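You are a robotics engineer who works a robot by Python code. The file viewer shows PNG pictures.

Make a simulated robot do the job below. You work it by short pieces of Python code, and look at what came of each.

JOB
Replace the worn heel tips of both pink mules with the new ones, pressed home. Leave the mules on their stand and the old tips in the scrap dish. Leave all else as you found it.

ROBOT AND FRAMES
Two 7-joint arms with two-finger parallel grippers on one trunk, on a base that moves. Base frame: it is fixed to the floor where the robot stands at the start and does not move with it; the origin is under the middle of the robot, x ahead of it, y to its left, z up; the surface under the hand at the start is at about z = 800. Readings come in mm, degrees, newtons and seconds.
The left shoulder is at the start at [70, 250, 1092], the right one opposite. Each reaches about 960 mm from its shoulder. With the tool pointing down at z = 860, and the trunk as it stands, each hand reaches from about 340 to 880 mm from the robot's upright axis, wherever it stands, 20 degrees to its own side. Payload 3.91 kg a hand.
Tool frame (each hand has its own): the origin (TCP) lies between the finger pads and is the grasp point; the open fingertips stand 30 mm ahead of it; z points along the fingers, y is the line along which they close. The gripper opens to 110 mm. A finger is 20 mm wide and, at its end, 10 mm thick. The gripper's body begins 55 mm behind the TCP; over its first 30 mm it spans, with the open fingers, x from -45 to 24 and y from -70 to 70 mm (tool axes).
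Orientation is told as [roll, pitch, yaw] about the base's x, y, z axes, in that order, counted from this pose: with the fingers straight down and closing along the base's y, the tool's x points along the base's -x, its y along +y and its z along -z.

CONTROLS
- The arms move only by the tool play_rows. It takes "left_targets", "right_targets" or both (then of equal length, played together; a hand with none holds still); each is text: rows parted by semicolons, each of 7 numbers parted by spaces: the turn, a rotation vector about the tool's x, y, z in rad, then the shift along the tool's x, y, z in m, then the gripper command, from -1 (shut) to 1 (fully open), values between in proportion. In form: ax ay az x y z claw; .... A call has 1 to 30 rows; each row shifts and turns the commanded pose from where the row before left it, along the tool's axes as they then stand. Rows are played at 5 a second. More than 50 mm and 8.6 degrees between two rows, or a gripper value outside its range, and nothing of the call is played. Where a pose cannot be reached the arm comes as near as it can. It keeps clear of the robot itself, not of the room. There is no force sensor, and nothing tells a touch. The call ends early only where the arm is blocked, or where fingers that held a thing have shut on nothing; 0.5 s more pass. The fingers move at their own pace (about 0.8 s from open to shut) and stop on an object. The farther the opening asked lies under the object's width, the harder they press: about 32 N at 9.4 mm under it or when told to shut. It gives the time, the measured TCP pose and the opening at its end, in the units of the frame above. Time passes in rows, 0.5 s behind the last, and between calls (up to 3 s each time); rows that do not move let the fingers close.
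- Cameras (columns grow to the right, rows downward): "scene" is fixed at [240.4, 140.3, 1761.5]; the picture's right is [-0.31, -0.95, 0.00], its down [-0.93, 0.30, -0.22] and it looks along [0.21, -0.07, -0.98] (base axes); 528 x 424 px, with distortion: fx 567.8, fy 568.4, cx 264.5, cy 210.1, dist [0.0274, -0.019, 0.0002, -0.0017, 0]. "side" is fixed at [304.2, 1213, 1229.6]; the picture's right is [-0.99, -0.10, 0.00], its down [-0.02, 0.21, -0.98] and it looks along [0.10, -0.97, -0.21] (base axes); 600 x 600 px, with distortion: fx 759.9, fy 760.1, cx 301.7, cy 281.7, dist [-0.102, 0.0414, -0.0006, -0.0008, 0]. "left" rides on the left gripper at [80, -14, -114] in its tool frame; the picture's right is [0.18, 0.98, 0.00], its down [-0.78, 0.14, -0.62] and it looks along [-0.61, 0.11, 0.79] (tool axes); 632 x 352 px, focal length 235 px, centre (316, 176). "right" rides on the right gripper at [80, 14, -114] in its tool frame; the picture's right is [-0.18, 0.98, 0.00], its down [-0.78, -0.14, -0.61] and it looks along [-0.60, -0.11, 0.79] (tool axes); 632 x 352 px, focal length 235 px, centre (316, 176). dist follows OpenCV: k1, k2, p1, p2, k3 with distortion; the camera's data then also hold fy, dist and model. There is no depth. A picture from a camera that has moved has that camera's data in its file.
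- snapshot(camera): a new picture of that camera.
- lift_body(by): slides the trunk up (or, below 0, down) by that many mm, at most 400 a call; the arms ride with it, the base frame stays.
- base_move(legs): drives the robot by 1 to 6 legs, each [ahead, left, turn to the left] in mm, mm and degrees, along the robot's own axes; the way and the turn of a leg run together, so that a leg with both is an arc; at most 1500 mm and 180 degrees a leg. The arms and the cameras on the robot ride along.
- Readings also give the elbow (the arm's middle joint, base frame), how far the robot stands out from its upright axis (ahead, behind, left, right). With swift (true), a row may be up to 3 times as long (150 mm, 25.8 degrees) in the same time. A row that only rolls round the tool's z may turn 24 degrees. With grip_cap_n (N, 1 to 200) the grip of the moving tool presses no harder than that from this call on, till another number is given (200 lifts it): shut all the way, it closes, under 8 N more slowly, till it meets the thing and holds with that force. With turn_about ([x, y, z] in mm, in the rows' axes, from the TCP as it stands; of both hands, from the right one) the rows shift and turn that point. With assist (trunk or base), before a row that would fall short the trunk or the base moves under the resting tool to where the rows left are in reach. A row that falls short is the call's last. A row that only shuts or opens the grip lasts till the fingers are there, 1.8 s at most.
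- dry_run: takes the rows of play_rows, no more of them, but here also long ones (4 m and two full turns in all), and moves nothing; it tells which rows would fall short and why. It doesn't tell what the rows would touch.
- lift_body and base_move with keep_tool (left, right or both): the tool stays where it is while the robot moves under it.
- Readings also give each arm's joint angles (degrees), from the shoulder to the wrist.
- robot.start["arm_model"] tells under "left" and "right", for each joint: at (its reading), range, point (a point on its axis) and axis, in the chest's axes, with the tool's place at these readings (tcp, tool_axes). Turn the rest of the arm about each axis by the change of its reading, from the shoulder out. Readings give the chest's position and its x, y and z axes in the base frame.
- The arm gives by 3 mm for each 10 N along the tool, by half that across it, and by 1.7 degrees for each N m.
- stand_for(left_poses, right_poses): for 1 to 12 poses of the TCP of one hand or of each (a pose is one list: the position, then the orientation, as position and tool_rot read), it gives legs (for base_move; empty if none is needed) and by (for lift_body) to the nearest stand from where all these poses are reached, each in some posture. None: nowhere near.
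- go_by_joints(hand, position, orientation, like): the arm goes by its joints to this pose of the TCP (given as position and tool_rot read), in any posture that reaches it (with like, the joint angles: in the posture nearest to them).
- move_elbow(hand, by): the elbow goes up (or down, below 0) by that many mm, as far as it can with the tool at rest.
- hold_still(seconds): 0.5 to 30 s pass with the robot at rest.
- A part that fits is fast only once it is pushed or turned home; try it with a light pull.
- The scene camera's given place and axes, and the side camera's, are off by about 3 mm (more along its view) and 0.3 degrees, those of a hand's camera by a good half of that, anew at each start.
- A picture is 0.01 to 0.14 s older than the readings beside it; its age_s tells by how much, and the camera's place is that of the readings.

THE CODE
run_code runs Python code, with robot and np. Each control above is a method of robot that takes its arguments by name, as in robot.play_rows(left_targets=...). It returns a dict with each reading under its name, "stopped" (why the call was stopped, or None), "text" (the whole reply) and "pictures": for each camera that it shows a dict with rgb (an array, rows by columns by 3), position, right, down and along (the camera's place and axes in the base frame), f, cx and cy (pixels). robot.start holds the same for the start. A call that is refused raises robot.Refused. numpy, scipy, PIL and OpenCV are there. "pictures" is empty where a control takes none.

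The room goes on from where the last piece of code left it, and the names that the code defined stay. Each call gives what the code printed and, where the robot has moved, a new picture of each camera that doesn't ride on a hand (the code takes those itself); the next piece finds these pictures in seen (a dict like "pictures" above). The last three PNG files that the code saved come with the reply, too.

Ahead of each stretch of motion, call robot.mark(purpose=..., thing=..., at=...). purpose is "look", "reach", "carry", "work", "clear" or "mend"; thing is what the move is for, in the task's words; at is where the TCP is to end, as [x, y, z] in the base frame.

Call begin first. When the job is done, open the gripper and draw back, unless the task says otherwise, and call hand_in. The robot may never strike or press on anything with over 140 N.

Request:
begin()

```text
The code runs in /workdir/runs/start0.
t: 0.0
left_position: [505.1, 384.7, 1122.3]
left_tool_rot: [0.0, 0.1, 0.0]
left_width: 109.9
left_joint angles: [-18.3, 129.7, 28.2, 104.9, 127.3, -84.7, 29.4]
left_elbow: [167.6, 550.2, 1338.2]
right_position: [483.3, -130.8, 1096.0]
right_tool_rot: [0.0, 0.0, -0.1]
right_width: 109.8
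right_joint angles: [93.9, 33.7, -63.5, 111.3, -75.7, 115.2, -98.5]
right_elbow: [411.9, -454.3, 1124.8]
trunk travel left (down, up): [-527.0, 413.0]
robot x, y, heading: [-0.8, -0.2, -0.0]
stands out: [556.0, 290.0, 640.0, 537.0]
chest position: [3.1, 0.8, 1091.6]
chest axes: [[1.0, 0.0, -0.0034], [0.0, 1.0, -0.0007], [0.0034, 0.0007, 1.0]]
at 0 s; pictures: scene, side
```

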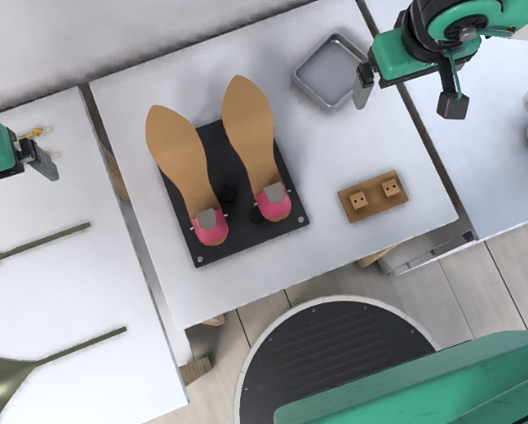

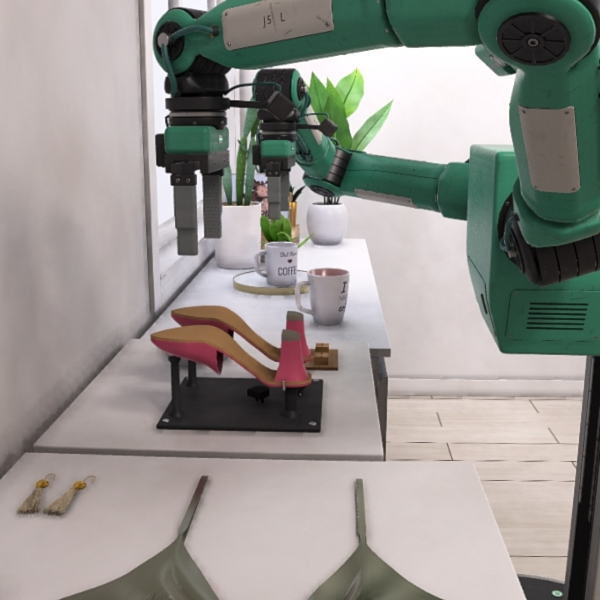

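```python
import cv2, PIL.Image as I
print(robot.start.keys())
print(robot.start['arm_model'])
P={}
for c in ['scene','side','left','right']:
    r=robot.snapshot(camera=c); P[c]=r['pictures'][c]
    print(c,{k:v for k,v in P[c].items() if k!='rgb'})
def crop(p,box,s,name):
    im=I.fromarray(p['rgb'] if isinstance(p,dict) else p).crop(box); im=im.resize((int(im.width*s),int(im.height*s)),I.BICUBIC); im.save(name)
crop(P['scene'],(130,20,430,280),4,'a.png')
crop(P['side'],(140,280,360,440),5,'b.png')
crop(P['right'],(0,0,632,352),2,'c.png')
```

```text
dict_keys(['stopped', 'text', 't', 'left_position', 'left_tool_rot', 'left_width', 'left_joint angles', 'left_elbow', 'right_position', 'right_tool_rot', 'right_width', 'right_joint angles', 'right_elbow', 'trunk travel left (down, up)', 'robot x, y, heading', 'stands out', 'chest position', 'chest axes', 'pictures', 'arm_model'])
{'left': {'at': [-18.27, 129.73, 28.16, 104.9, 127.27, -84.7, 29.44], 'range': [[-66.0, 170.0], [-23.0, 147.0], [-147.0, 147.0], [2.0, 144.0], [-164.0, 164.0], [-115.0, 115.0], [-172.0, 172.0]], 'point': [[66.3, 173.6, 0.7], [66.3, 249.2, 0.7], [90.1, 341.4, 73.7], [164.6, 550.6, 245.5], [276.1, 506.0, 247.2], [494.4, 382.9, 225.2], [494.7, 382.9, 170.2]], 'axis': [[0.0, -1.0, -0.0007], [0.9507, 0.0002, -0.3103], [-0.1983, -0.7686, -0.6082], [0.2383, 0.5642, -0.7905], [-0.8678, 0.4892, 0.0876], [-0.4914, -0.8709, -0.0036], [-0.0059, -0.0008, 1.0]], 'slides': [False, False, False, False, False, False, False], 'tcp': [495.5, 383.1, 35.2], 'tool_axes': [[-1.0, -0.0001, -0.0059], [-0.0001, 1.0, 0.0008], [0.0059, 0.0008, -1.0]]}, 'right': {'at': [93.87, 33.7, -63.5, 111.26, -75.71, 115.18, -98.5], 'range': [[-66.0, 170.0], [-23.0, 147.0], [-147.0, 147.0], [2.0, 144.0], [-164.0, 164.0], [-115.0, 115.0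], [-172.0, 172.0]], 'point': [[66.3, -175.2, 0.4], [66.3, -250.8, 0.4], [165.8, -317.4, 7.4], [407.5, -457.8, 33.4], [441.8, -356.8, 88.5], [474.8, -131.7, 195.9], [475.2, -131.7, 140.9]], 'axis': [[0.0, -1.0, -0.0007], [0.0709, 0.0007, -0.9975], [0.8299, -0.5549, 0.0585], [-0.3104, -0.3719, 0.8749], [0.1311, 0.8948, 0.4269], [-0.989, 0.1478, -0.006], [0.0061, 0.0006, -1.0]], 'slides': [False, False, False, False, False, False, False], 'tcp': [476.0, -131.6, 5.9], 'tool_axes': [[-1.0, 0.0, -0.0061], [0.0, 1.0, 0.0006], [0.0061, 0.0006, -1.0]]}}
scene {'position': array([ 240.4,  140.3, 1761.5]), 'right': array([-0.3124, -0.9499,  0.    ]), 'down': array([-0.927 ,  0.3049, -0.2183]), 'along': array([ 0.2074, -0.0682, -0.9759]), 'f': 567.8, 'cx': 264.5, 'cy': 210.1, 'fy': 568.4, 'dist': array([ 0.0274, -0.019 ,  0.0002, -0.0017,  0.    ]), 'model': 'radial', 'age_s': 0.044}
side {'position': array([ 304.2, 1213. , 1229.6]), 'right': array([-0.9946, -0.1038,  0.    ]), 'down': array([-0.0219,  0.2102, -0.9774]), 'along': array([ 0.1015, -0.9721, -0.2113]), 'f': 759.9, 'cx': 301.7, 'cy': 281.7, 'fy': 760.1, 'dist': array([-0.102 ,  0.0414, -0.0006, -0.0008,  0.    ]), 'model': 'radial', 'age_s': 0.043}
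left {'position': array([ 422.7,  370.3, 1237.5]), 'right': array([-1.793e-01,  9.838e-01, -8.000e-04]), 'down': array([0.7759, 0.1419, 0.6146]), 'along': array([ 0.6048,  0.1095, -0.7888]), 'f': 235.4, 'cx': 316.0, 'cy': 176.0, 'age_s': 0.046}
right {'position': array([ 403. , -115.5, 1208.3]), 'right': array([ 1.799e-01,  9.837e-01, -5.000e-04]), 'down': array([ 0.7763, -0.1416,  0.6141]), 'along': array([ 0.6041, -0.1109, -0.7892]), 'f': 235.4, 'cx': 316.0, 'cy': 176.0, 'age_s': 0.038}
at 0 s; pictures: a.png, b.png, c.png
```

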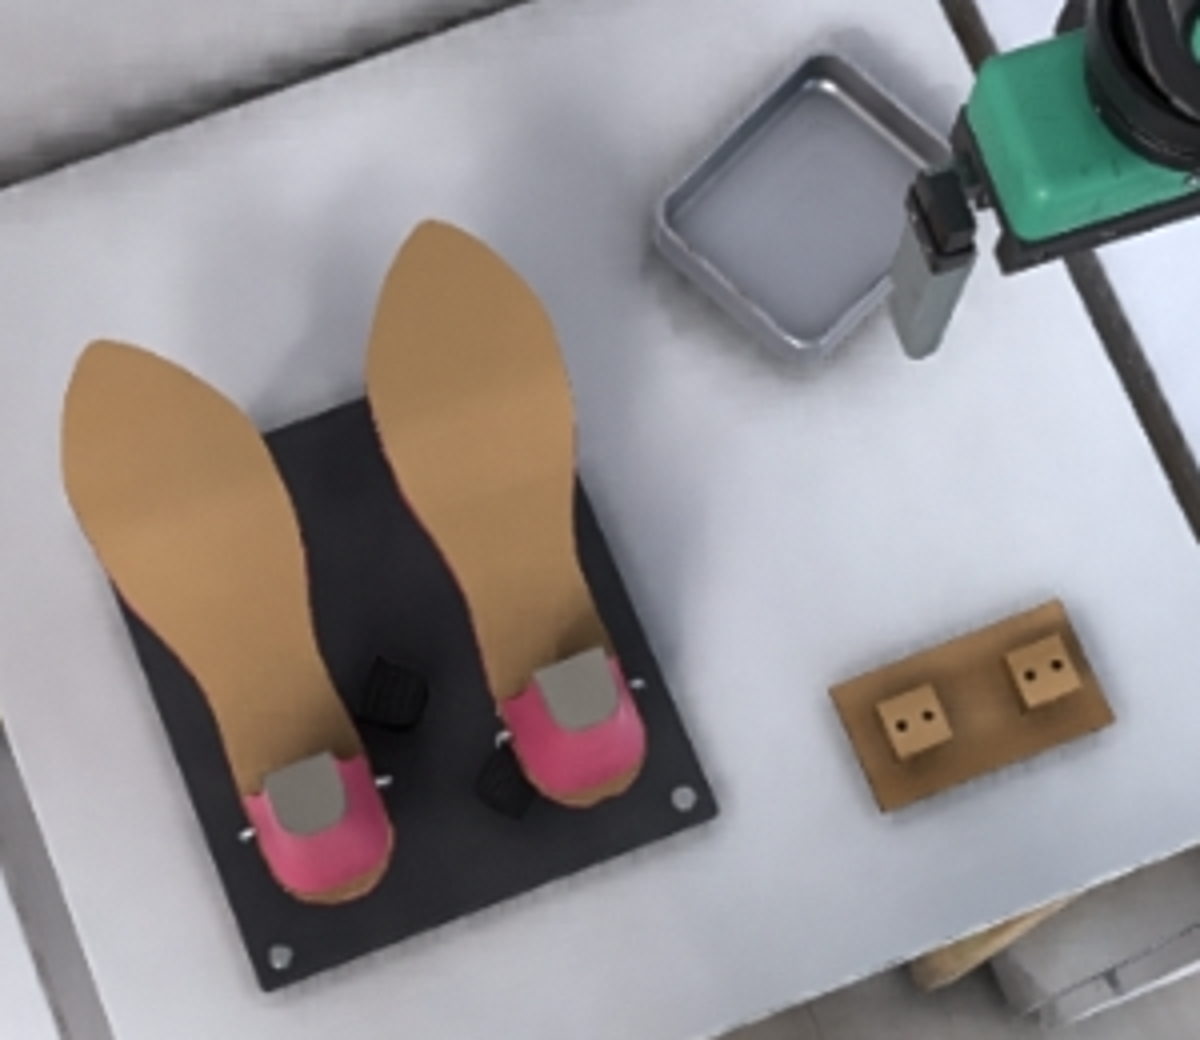

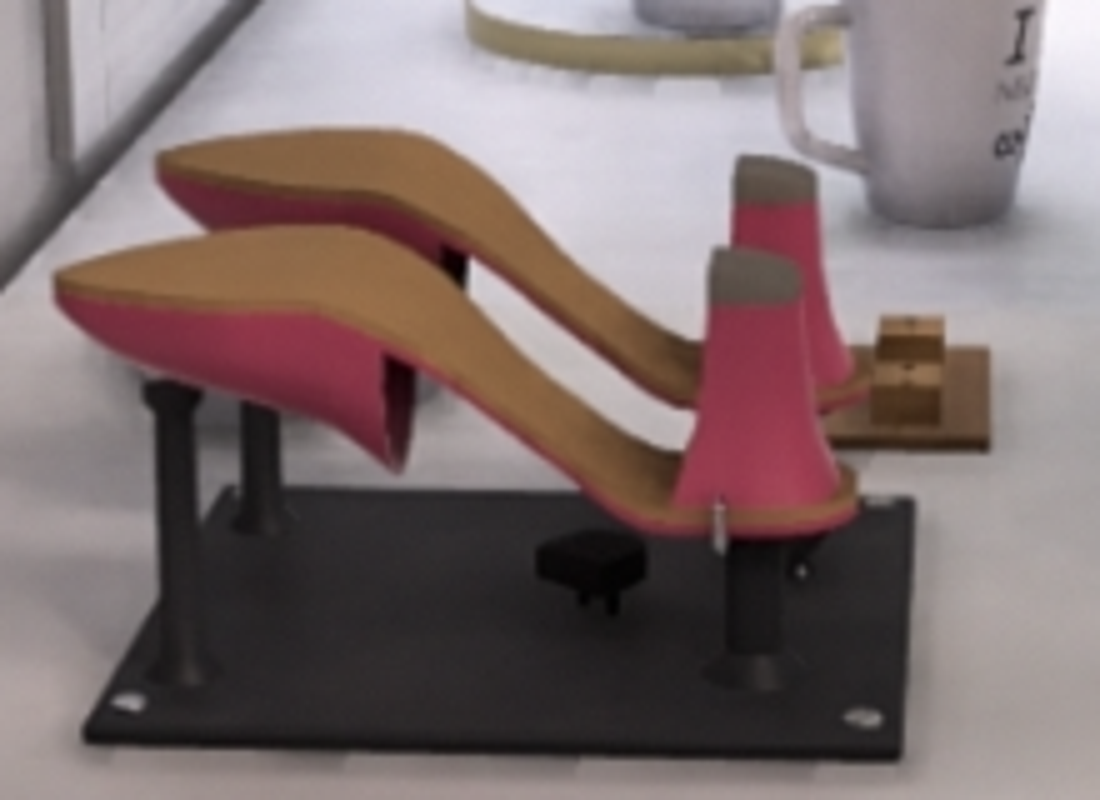

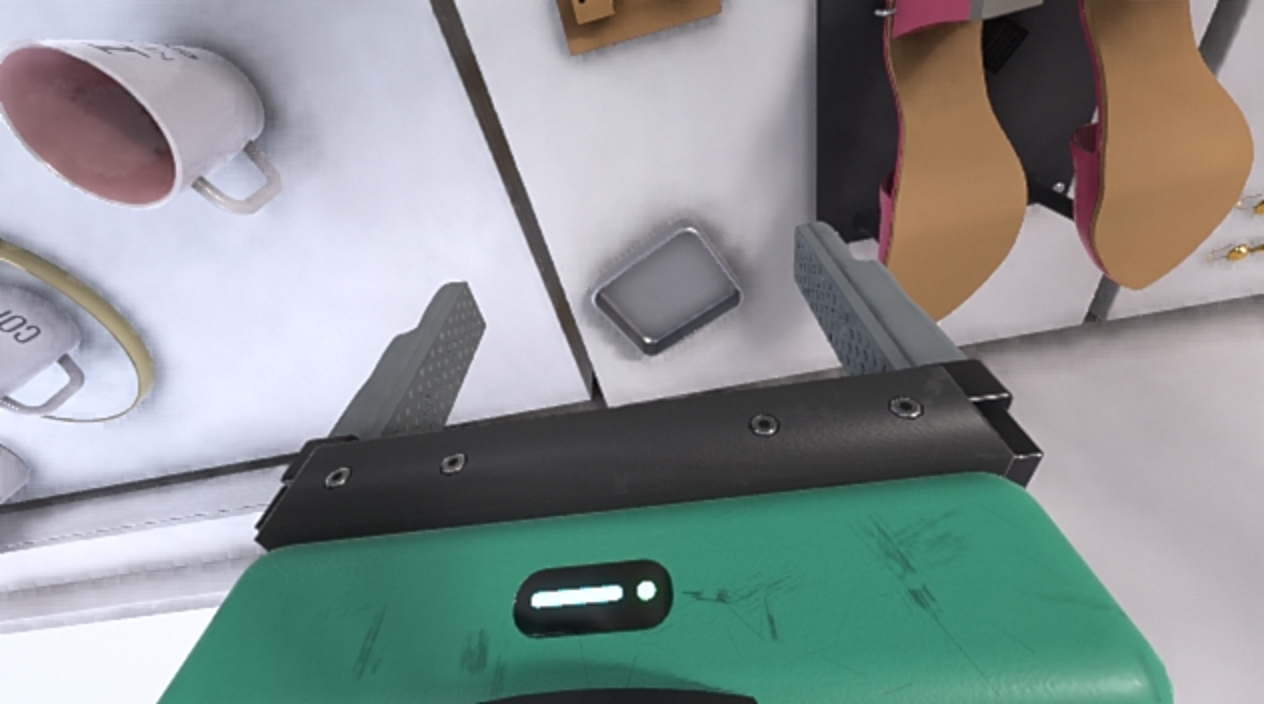

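```python
def avg(c,n=8):
    ps=[robot.snapshot(camera=c)['pictures'][c] for _ in range(n)]
    p=dict(ps[-1]); p['rgb']=np.mean([q['rgb'].astype(float) for q in ps],0); return p
def crop(p,box,s,name,g=1.0,gain=1.0):
    a=(p['rgb'] if isinstance(p,dict) else p).astype(np.float32)[box[1]:box[3],box[0]:box[2]]
    a=cv2.resize(a,None,fx=s,fy=s,interpolation=cv2.INTER_CUBIC)
    a=np.clip(np.clip(a*gain/255,0,1)**g*255,0,255).astype(np.uint8)
    if name: I.fromarray(a).save(name)
    return a
for c in ['scene','side','left','right']: P[c]=avg(c)
crop(P['scene'],(185,170,305,260),10,'a.png',0.6,1.5)
crop(P['side'],(235,300,345,430),8,'b.png',0.6,1.5)
crop(P['left'],(0,0,632,352),2,'c.png',0.7)
```

```text
at 0 s; pictures: a.png, b.png, c.png
```

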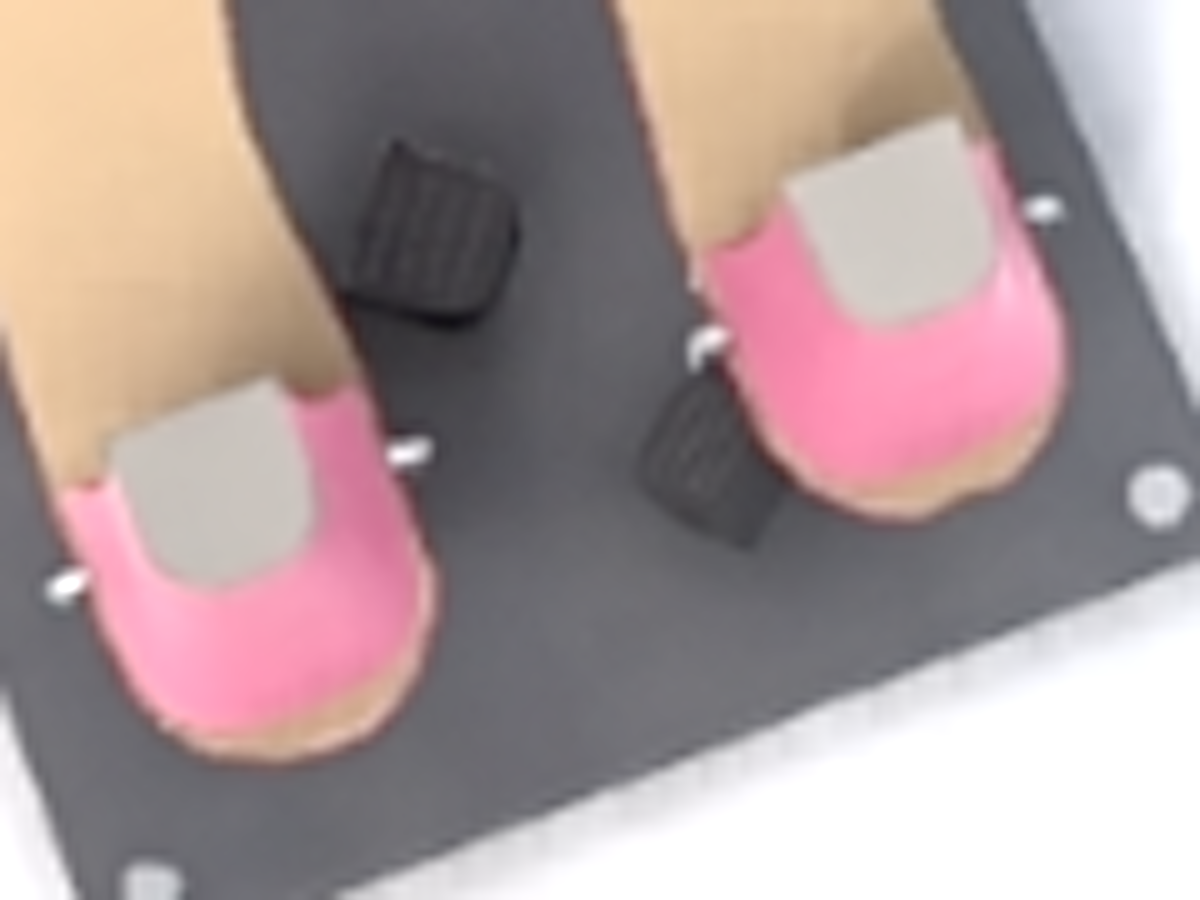

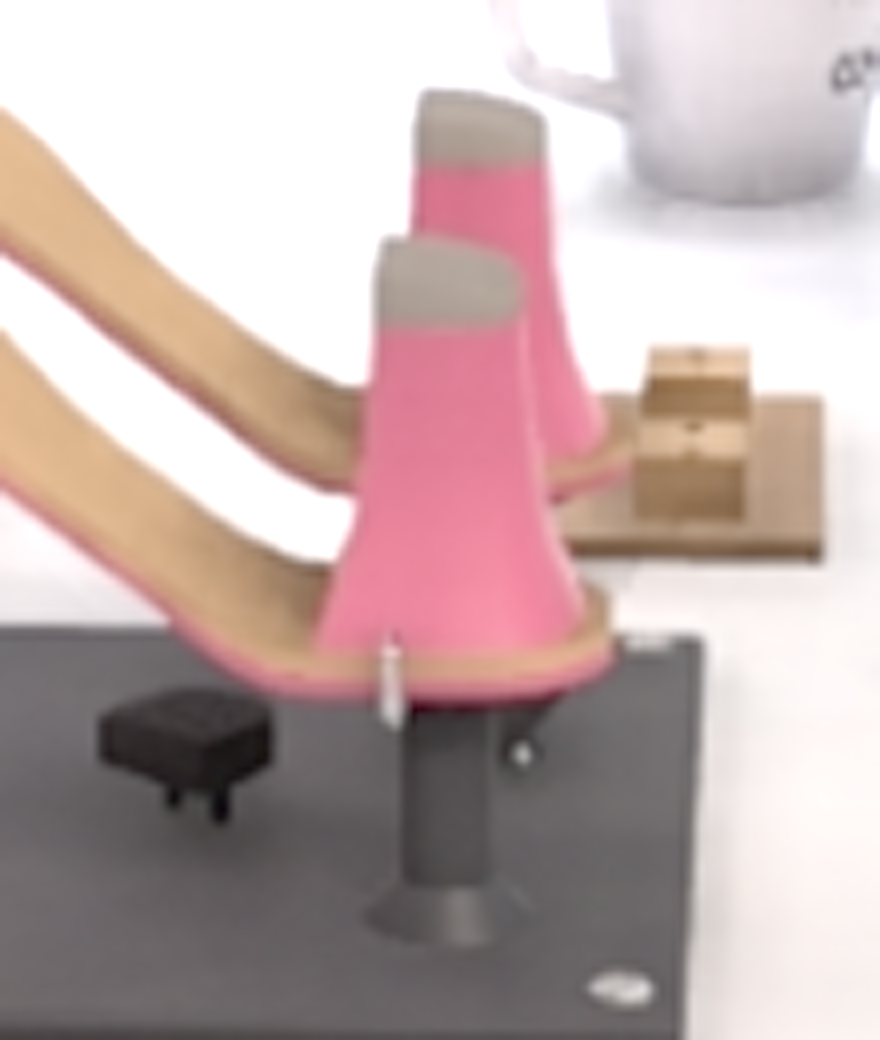

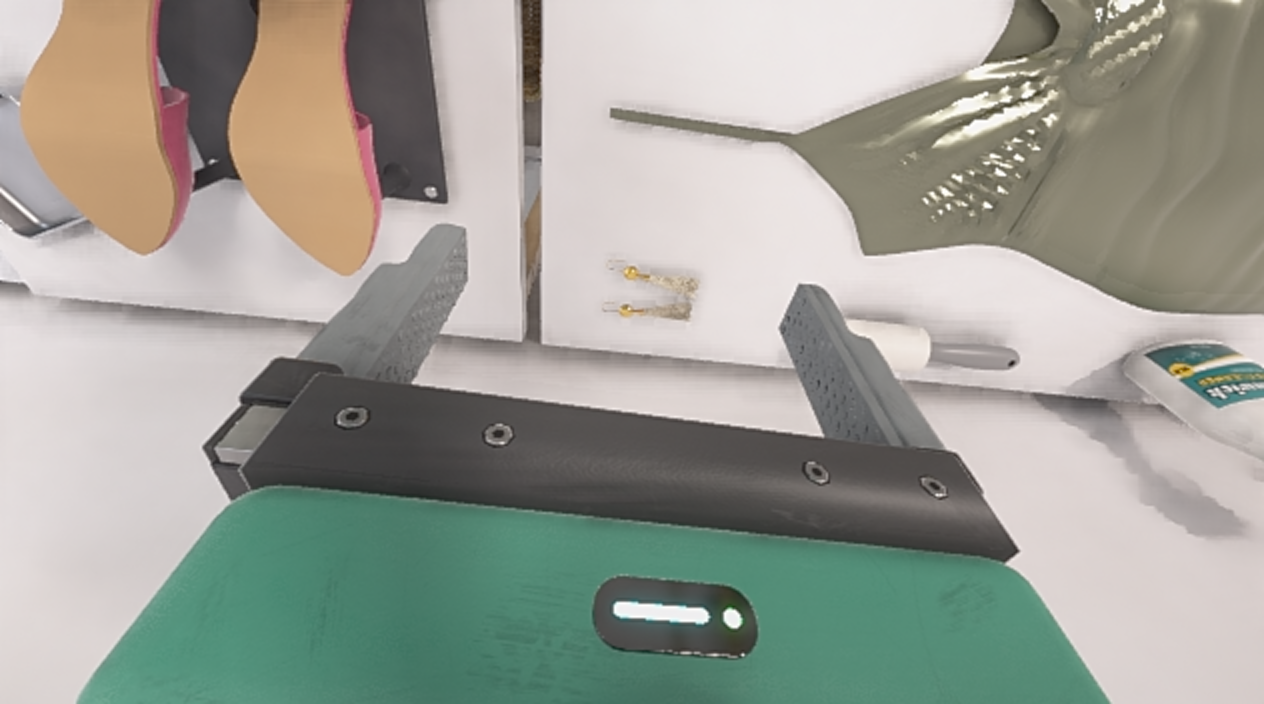

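```python
from scipy.spatial.transform import Rotation as Rot
def Kd(p):
    return np.array([[p['f'],0,p['cx']],[0,p.get('fy',p['f']),p['cy']],[0,0,1.]]), np.array(p.get('dist',np.zeros(5)),float)
def Rc(p):
    R=np.array([p['right'],p['down'],p['along']],float); u,s,v=np.linalg.svd(R); return u@v
def ray(p,uv):
    K,d=Kd(p); n=cv2.undistortPoints(np.array([[uv]],float),K,d)[0,0]
    v=Rc(p).T@np.array([n[0],n[1],1]); return v/np.linalg.norm(v)
def proj(p,X):
    X=np.atleast_2d(np.array(X,float)); K,d=Kd(p)
    Xc=(X-p['position'])@Rc(p).T
    return cv2.projectPoints(Xc,np.zeros(3),np.zeros(3),K,d)[0][:,0]
def atz(p,uv,z):
    r=ray(p,uv); return p['position']+r*(z-p['position'][2])/r[2]
def tri(*obs):
    A=np.zeros((3,3));b=np.zeros(3)
    for p,uv in obs:
        r=ray(p,uv);M=np.eye(3)-np.outer(r,r);A+=M;b+=M@p['position']
    X=np.linalg.solve(A,b)
    return X.round(1),[ (proj(p,X)[0]-uv).round(1) for p,uv in obs]
def px(box,s,x,y): return np.array([box[0]+(x+.5)/s-.5,box[1]+(y+.5)/s-.5])
sc=lambda x,y:(P['scene'],px((185,170),10,x,y)); sd=lambda x,y:(P['side'],px((235,300),8,x,y))
print('screw near-left',tri(sc(152,882),sd(622,988)))
print('screw near-right',tri(sc(1160,495),sd(648,642)))
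print('L tip front-left',tri(sc(108,440),sd(380,268)))
print('L tip front-right',tri(sc(275,375),sd(385,238)))
print('R tip front-left',tri(sc(783,182),sd(417,115)))
print('R tip front-right',tri(sc(955,115),sd(422,90)))
print('new1 corner a',tri(sc(397,140),sd(100,718)))
print('new1 corner b',tri(sc(345,295),sd(203,745)))
print('new1 centre',tri(sc(435,232),sd(190,712)))
print('holder1',tri((P['scene'],px((130,20),4,915,720)),sd(694,435)))
print('holder2',tri((P['scene'],px((130,20),4,1043,670)),sd(699,360)))
for n,xy in dict(a=(265,993),b=(718,815)).items(): print(n,atz(P['scene'],px((130,20),4,*xy),806))
for n,xy in dict(a=(820,55),b=(655,220),c=(805,355)).items(): print('dish',n,atz(P['scene'],px((130,20),4,*xy),820))
print('dish',tri((P['scene'],px((130,20),4,655,220)),(P['right'],px((0,0),2,742,293))))
print('dish',tri((P['scene'],px((130,20),4,805,355)),(P['right'],px((0,0),2,690,224))))
for xy in [(745,550),(640,470),(700,375),(715,465)]: print('new2',atz(*sc(*xy),828))
print('guide pins',tri(sc(62,588),sd(392,640)))
```

```text
screw near-left (array([396.9, 203.3, 804.4]), [array([0.5, 1.5]), array([-1.8, -0.3])])
screw near-right (array([407.5,  19.3, 804.1]), [array([0.4, 1.1]), array([-1.1, -0.2])])
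L tip front-left (array([442. , 182. , 930.7]), [array([0.5, 1.4]), array([-1.5, -0.4])])
L tip front-right (array([444.4, 155.4, 928.6]), [array([0.5, 1.3]), array([-1.4, -0.3])])
R tip front-left (array([448.6,  73.7, 930.4]), [array([0.5, 1.2]), array([-1.2, -0.3])])
R tip front-right (array([451.1,  45.4, 928.1]), [array([0.5, 1.2]), array([-1.2, -0.3])])
new1 corner a (array([503.8, 125.5, 822.8]), [array([0.4, 1. ]), array([-1.1, -0.3])])
new1 corner b (array([480.6, 142. , 824.2]), [array([0.3, 0.7]), array([-0.8, -0.2])])
new1 centre (array([486.2, 124.2, 824.1]), [array([0.3, 0.8]), array([-0.9, -0.2])])
holder1 (array([406.3, -84.2, 816.5]), [array([0.4, 1.1]), array([-1.1, -0.2])])
holder2 (array([ 410. , -144.3,  815.7]), [array([0.4, 1.2]), array([-1.1, -0.2])])
a [384.93883103 214.39780616 806.        ]
b [397.38964905   8.07156292 806.        ]
dish a [ 713.58457692 -150.00490244  820.        ]
dish b [660.41316979 -52.42244847 820.        ]
dish c [578.73642014 -94.63037564 820.        ]
dish (array([663.4, -53.6, 803.6]), [array([-0.4,  2.4]), array([-0.7,  2.1])])
dish (array([579.1, -96.2, 809.6]), [array([0.1, 1.9]), array([-0.2,  1.9])])
new2 [418.09621419  91.47343005 828.        ]
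new2 [436.61521892 103.98402644 828.        ]
new2 [449.02599538  89.35751136 828.        ]
new2 [433.49382549  91.74971044 828.        ]
guide pins (array([437.4, 199.2, 867. ]), [array([0.3, 0.9]), array([-1.1, -0.2])])
at 0 s; pictures: none, as the robot has not moved
```

```python
def grid(p,box,s,name,plane,g=0.7,gain=1.0):
    a=crop(p,box,s,None,g,gain).copy()
    for pts,lab in plane:
        uv=(proj(p,pts)-np.array(box[:2])+.5)*s-.5
        cv2.polylines(a,[uv.round().astype(np.int32)],False,(255,255,0),1,cv2.LINE_AA)
        cv2.putText(a,lab,tuple(int(v) for v in uv[0]),0,0.45,(0,0,255),1)
    I.fromarray(a).save(name)
y=384.7
pl=[(np.array([[505.1-dx,y,z] for z in np.linspace(1080,1340,5)]),str(dx)) for dx in range(-60,121,20)]+[(np.array([[x,y,1122.3-dz] for x in np.linspace(575,380,5)]),str(dz)) for dz in range(-200,41,20)]
grid(P['side'],(140,20,330,280),4.5,'a.png',pl,0.6)
y=168
pl=[(np.array([[x,y+(x-430)*0.058,z] for z in np.linspace(790,950,5)]),str(x)) for x in range(380,681,20)]+[(np.array([[x,y+(x-430)*0.058,z] for x in np.linspace(670,380,5)]),str(z)) for z in range(800,941,20)]
grid(P['side'],(135,290,345,440),6,'b.png',pl,0.6)
z=865
pl=[(np.array([[x,y,z] for y in np.linspace(240,0,5)]),str(x)) for x in range(380,681,20)]+[(np.array([[x,y,z] for x in np.linspace(370,680,5)]),str(y)) for y in range(0,241,20)]
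grid(P['scene'],(130,60,330,285),5,'c.png',pl,0.6)
```

```text
at 0 s; pictures: a.png, b.png, c.png
```

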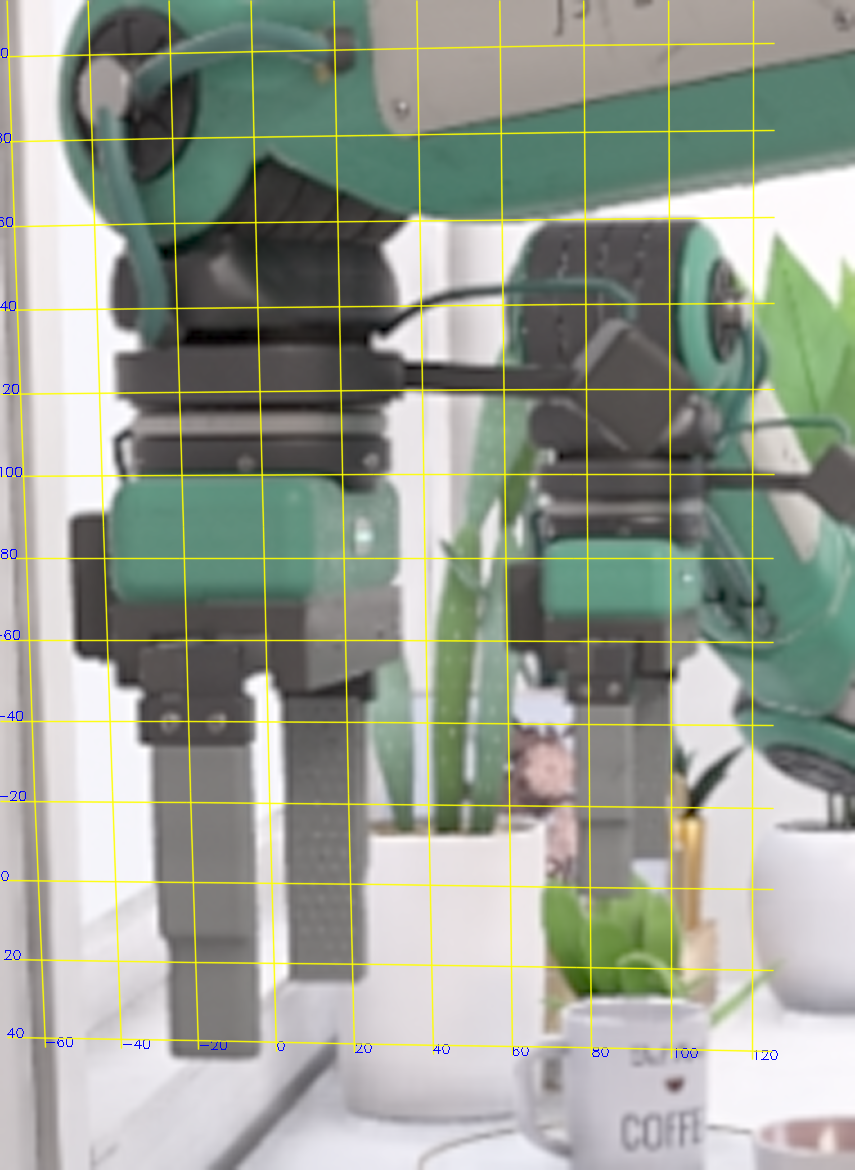

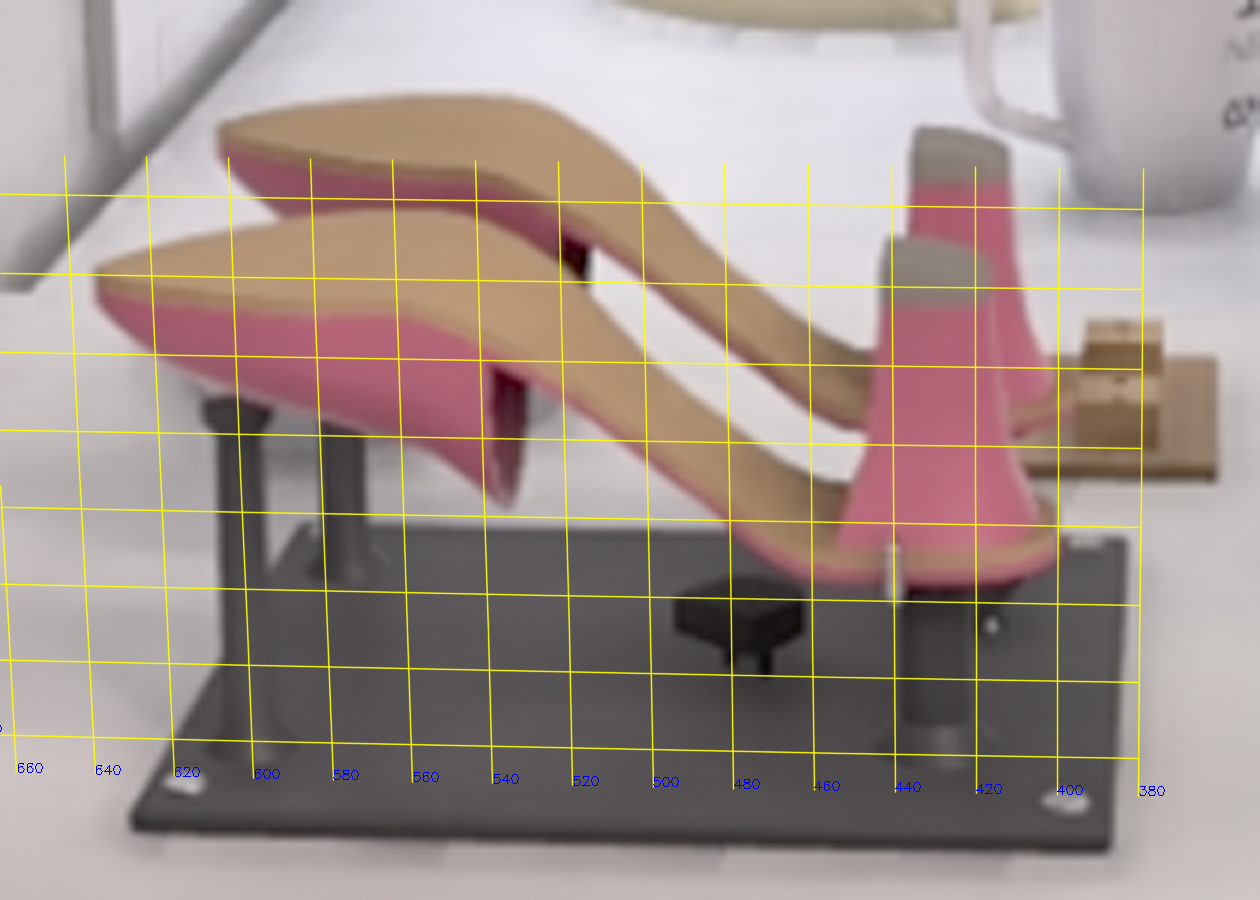

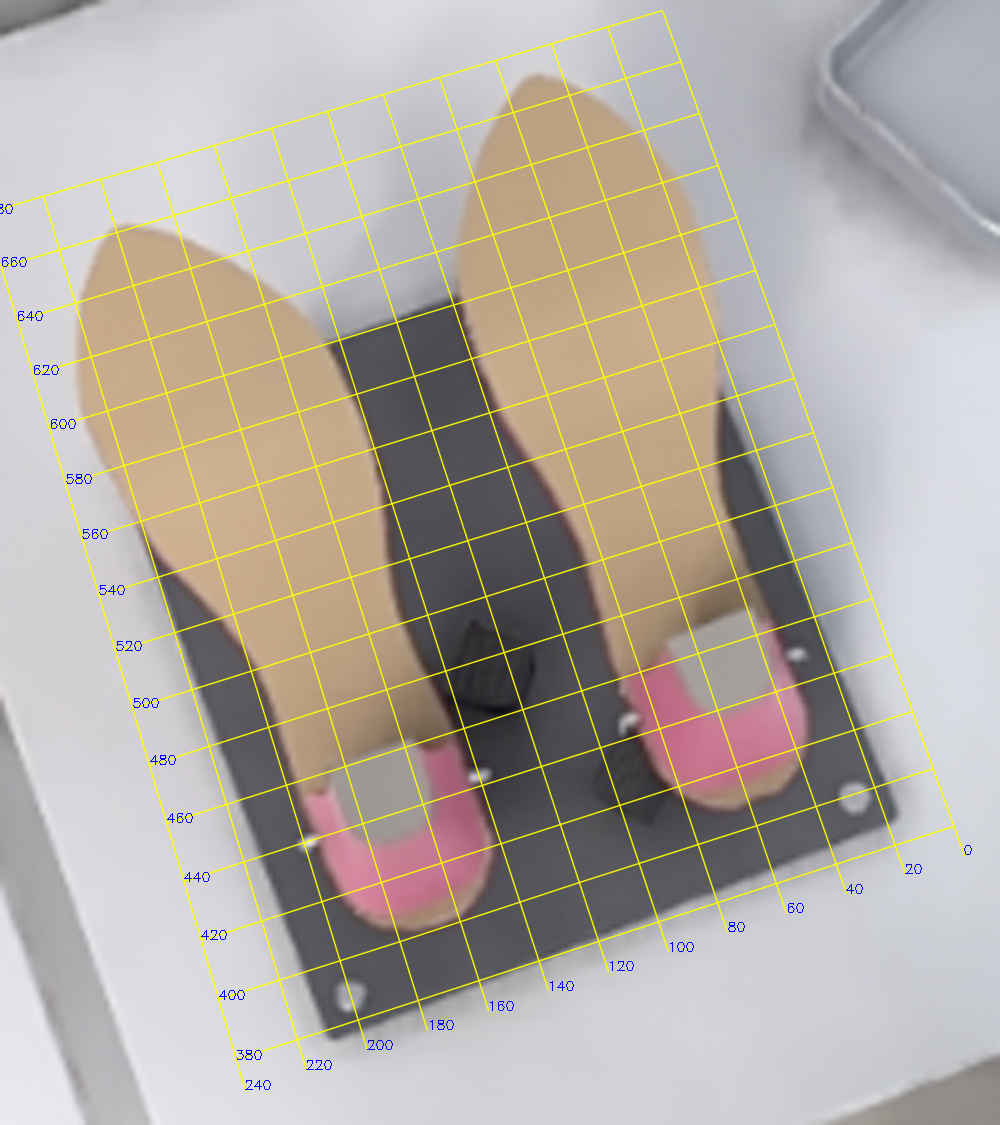

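```python
for c in ['scene','side','right']: P[c]=avg(c,20)
print(proj(P['side'],[[433,88,824],[433,88,804],[418,91,812],[437,104,826]]))
a=crop(P['scene'],(240,190,280,230),18,None,0.8,3.0)
b=crop(P['side'],(275,372,315,412),18,None,0.8,2.5)
I.fromarray(np.hstack([a,b])).save('a.png')
a=crop(P['scene'],(208,173,248,213),18,None,0.8,3.5)
b=crop(P['side'],(238,372,278,412),18,None,0.8,3.0)
I.fromarray(np.hstack([a,b])).save('b.png')
crop(P['right'],(400,0,600,130),6,'c.png',0.6,1.6)
```

```text
[[294.5033069  381.6796859 ]
 [294.52961526 393.66546954]
 [303.79548971 389.88844641]
 [290.77412635 383.8448009 ]]
at 0 s; pictures: a.png, b.png, c.png
```

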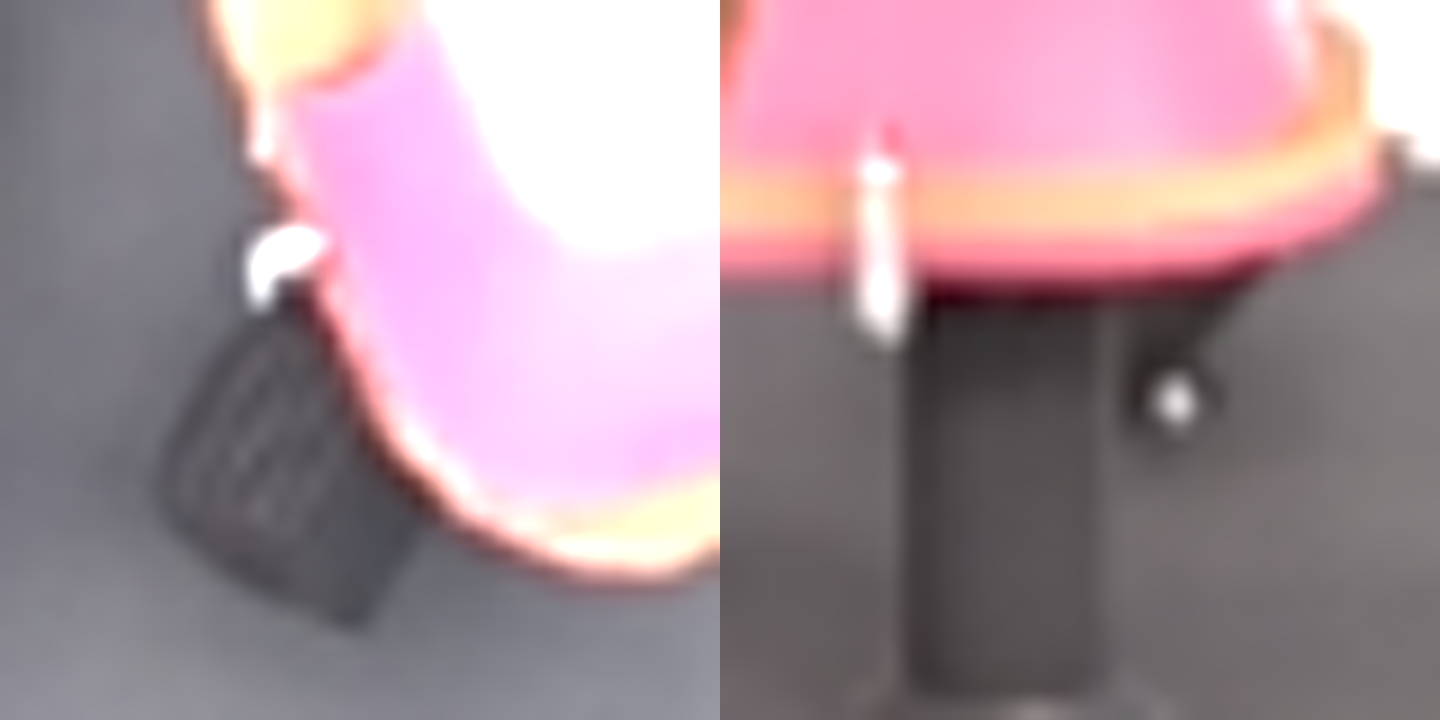

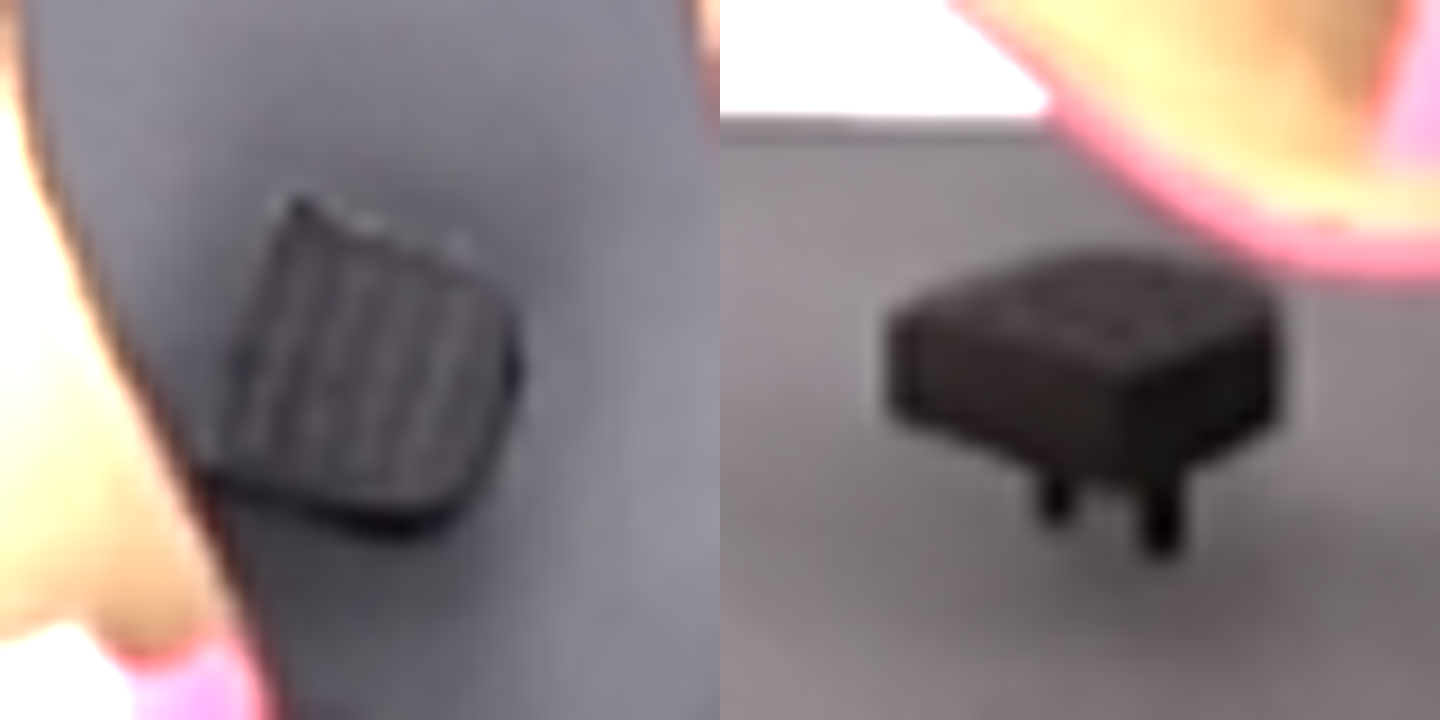

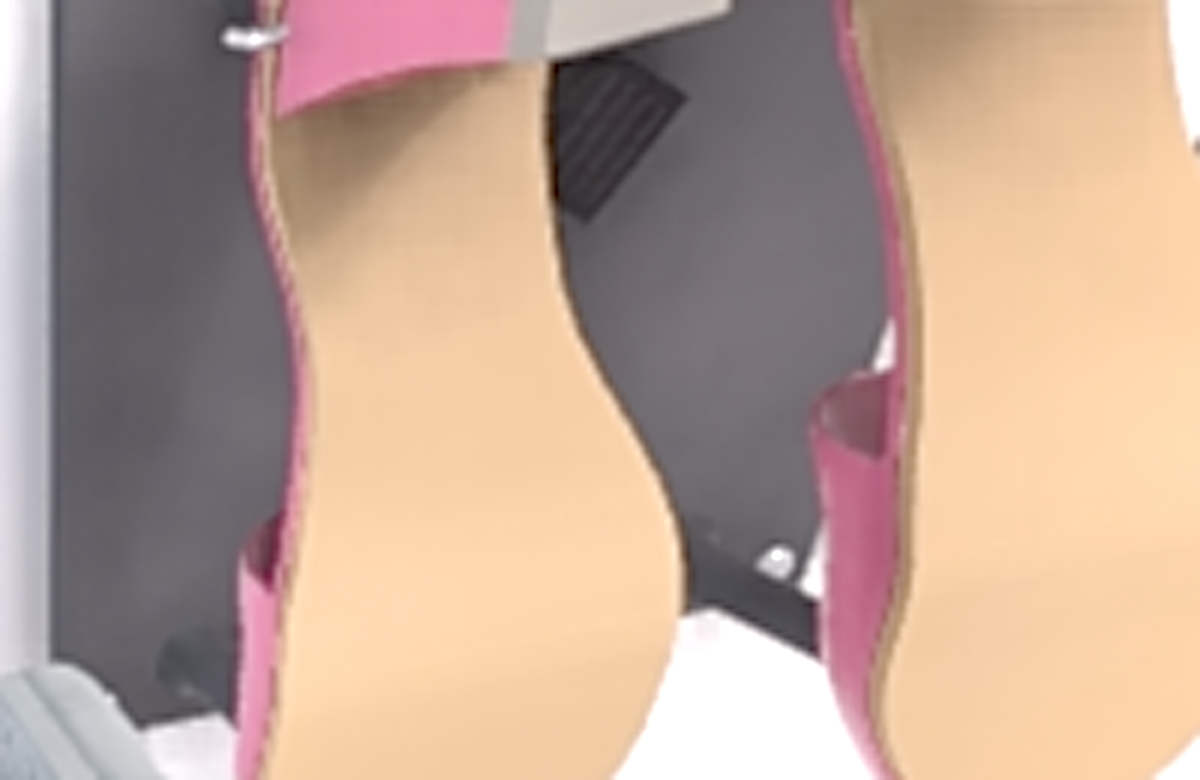

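```python
R0=np.diag([-1.,1,-1])
def Rtool(rpy): return Rot.from_euler('xyz',rpy,degrees=True).as_matrix()@R0
def rpy_of(R): return Rot.from_matrix(R@R0.T).as_euler('xyz',degrees=True)
st=robot.start
pr=np.array(st['right_position']);Rr=Rtool(st['right_tool_rot'])
T=lambda pts:np.array(pts,float)@Rr.T+pr
pl=[(T([[10,y,z] for z in (40,-60)]),str(y)) for y in [-85,-75,-65,-55,0,55,65,75,85]]+[(T([[10,y,z] for y in (-95,95)]),str(z)) for z in range(-60,31,10)]
grid(P['right'],(110,90,540,290),3.3,'a.png',pl,0.7)
crop(P['scene'],(330,0,528,140),7,'b.png',0.7)
a=crop(P['scene'],(0,100,80,200),9,None,0.7); b=crop(P['side'],(240,120,330,220),9,None,0.6)
I.fromarray(np.hstack([a,b])).save('c.png')
print(Rr.T@(P['right']['position']-pr), Rc(P['right'])@Rr)
pl_=np.array(st['left_position']);Rl=Rtool(st['left_tool_rot'])
print(Rl.T@(P['left']['position']-pl_), Rc(P['left'])@Rl)
```

```text
[  80.32658122   15.15982683 -112.3       ] [[-1.78163974e-01  9.84000672e-01  5.25566321e-04]
 [-7.76608608e-01 -1.40285363e-01 -6.14165358e-01]
 [-6.04265396e-01 -1.09830300e-01  7.89177190e-01]]
[  82.60093633  -14.4        -115.05600948] [[ 0.17926837  0.98379955  0.00114294]
 [-0.7748663   0.1419121  -0.61598959]
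 [-0.60617247  0.10954182  0.78775346]]
at 0 s; pictures: a.png, b.png, c.png
```

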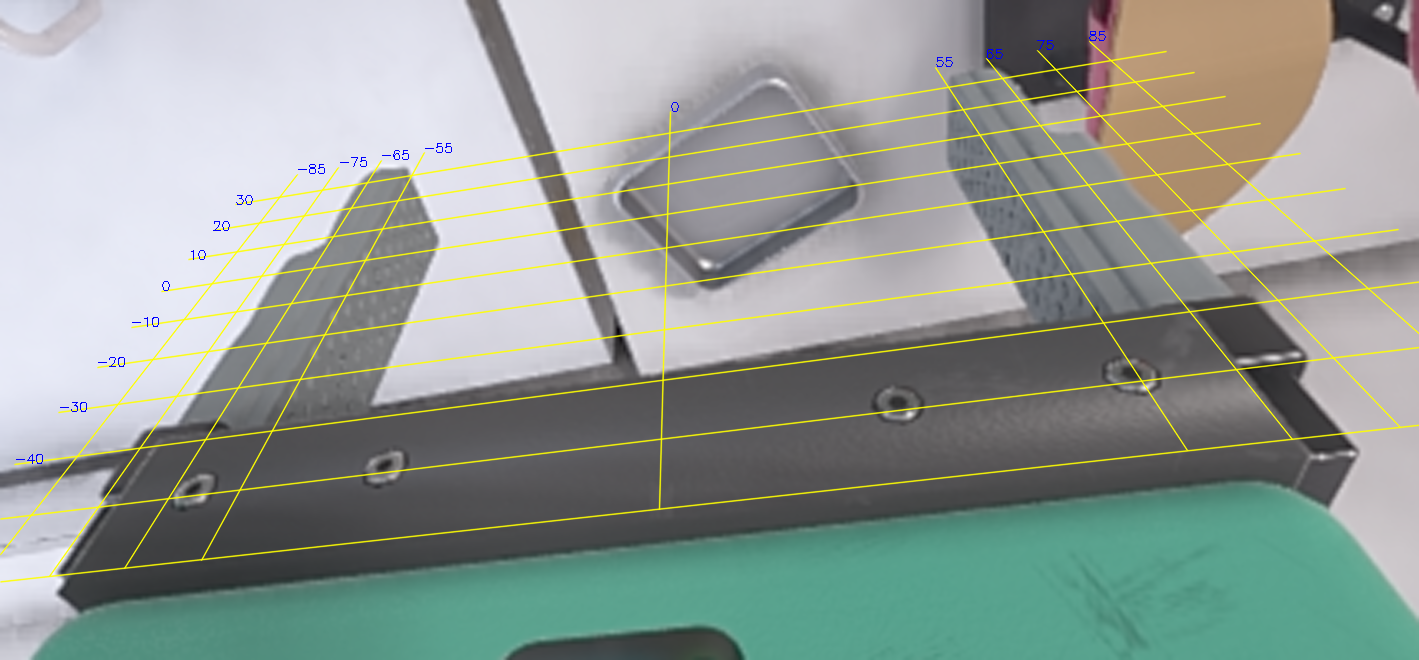

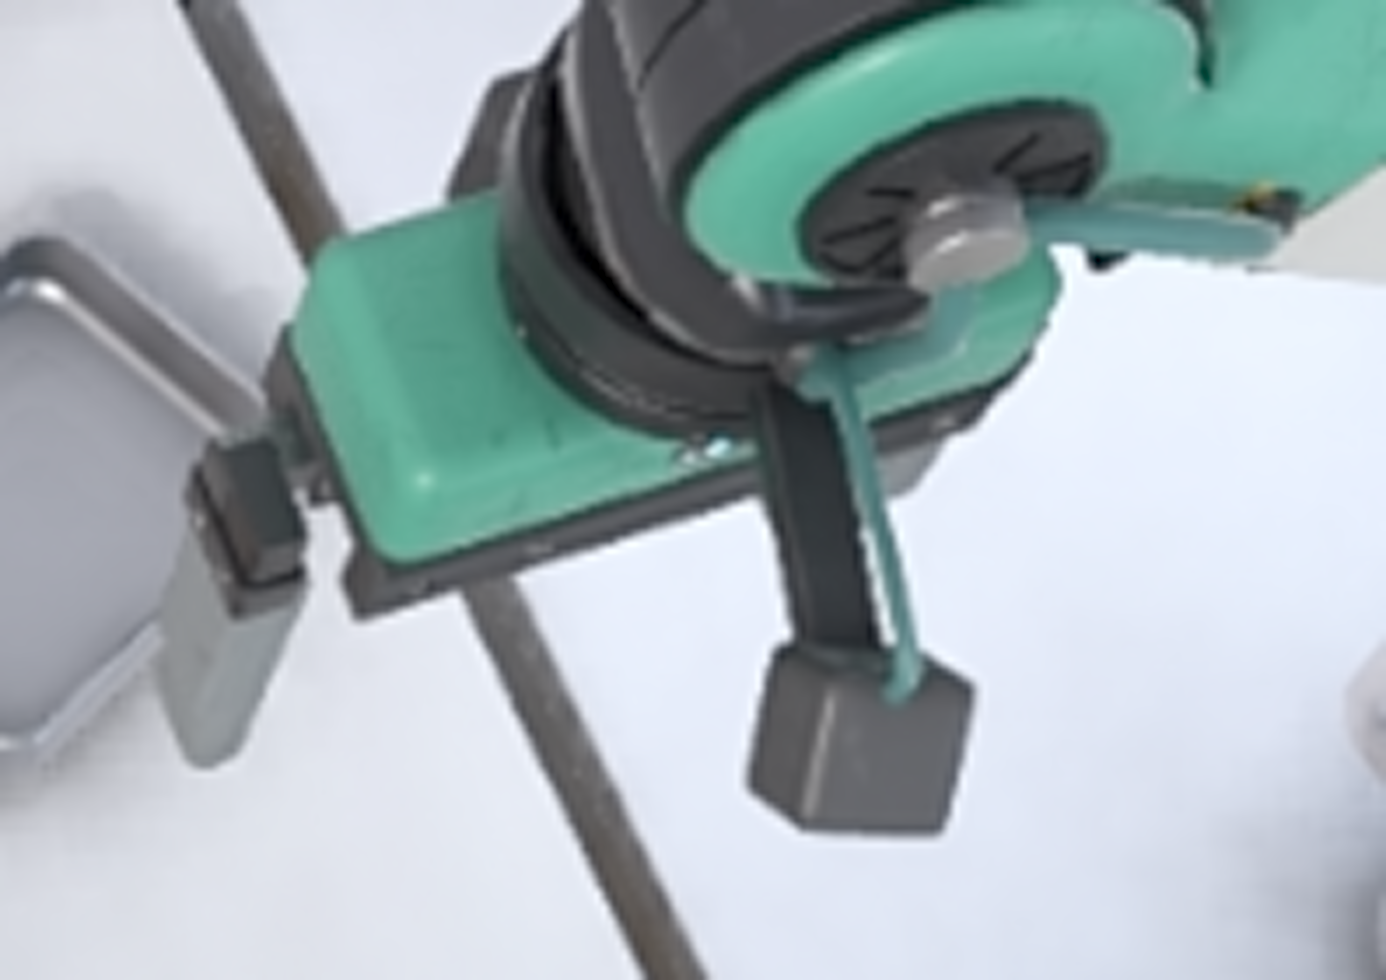

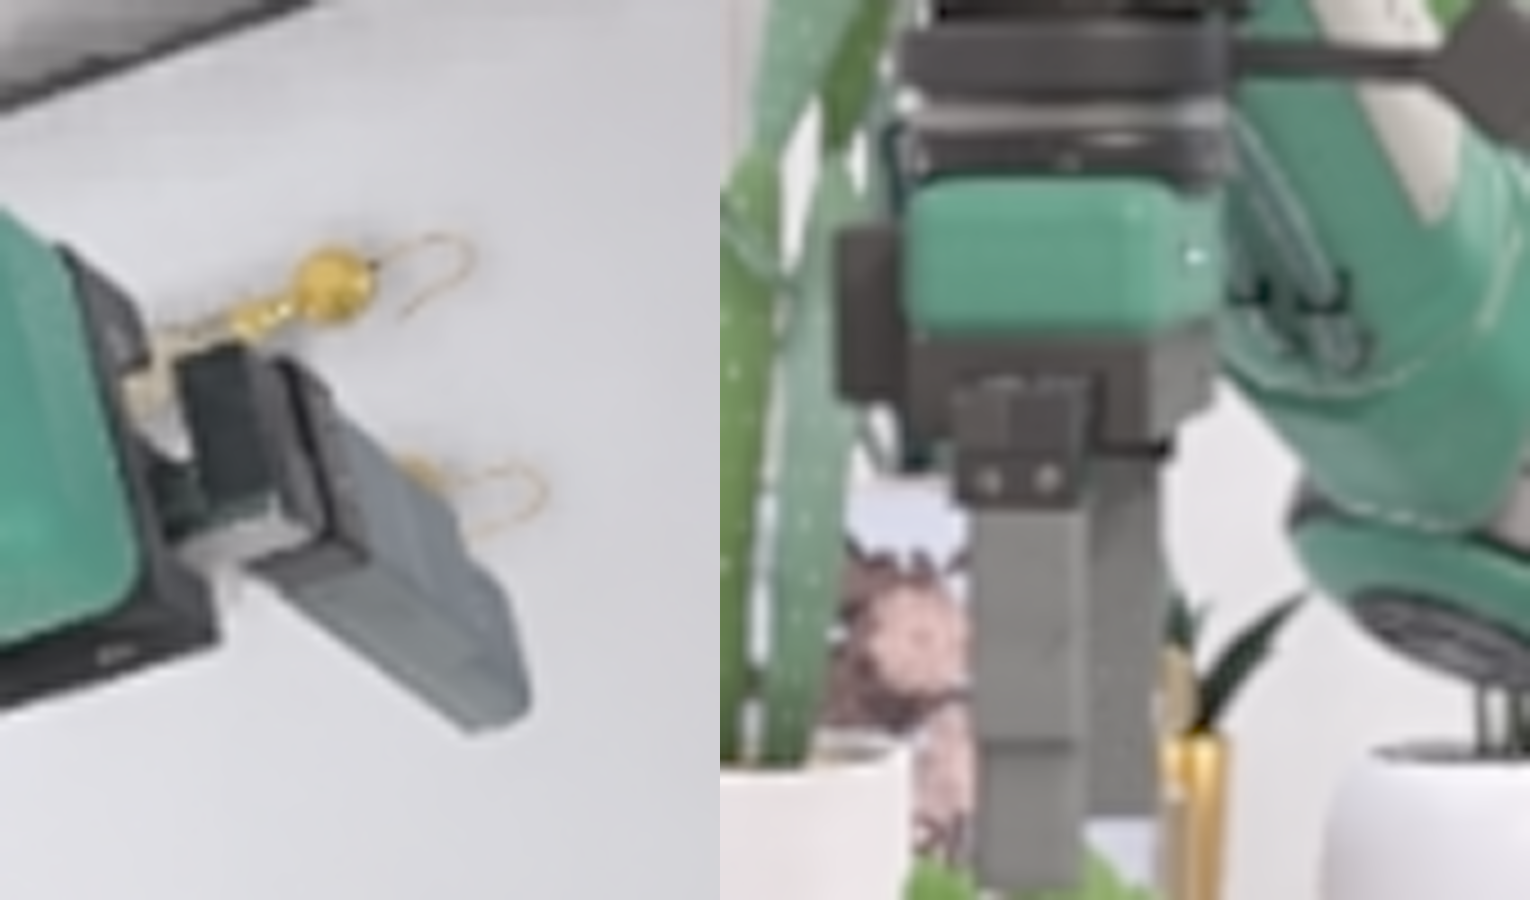

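```python
from scipy.optimize import least_squares, minimize
import matplotlib; matplotlib.use('Agg')
```

```text
Traceback (most recent call last):
  File "code7", line 3, in <module>
    import matplotlib; matplotlib.use('Agg')
    ^^^^^^^^^^^^^^^^^
ModuleNotFoundError: No module named 'matplotlib'
at 0 s; pictures: none, as the robot has not moved
```

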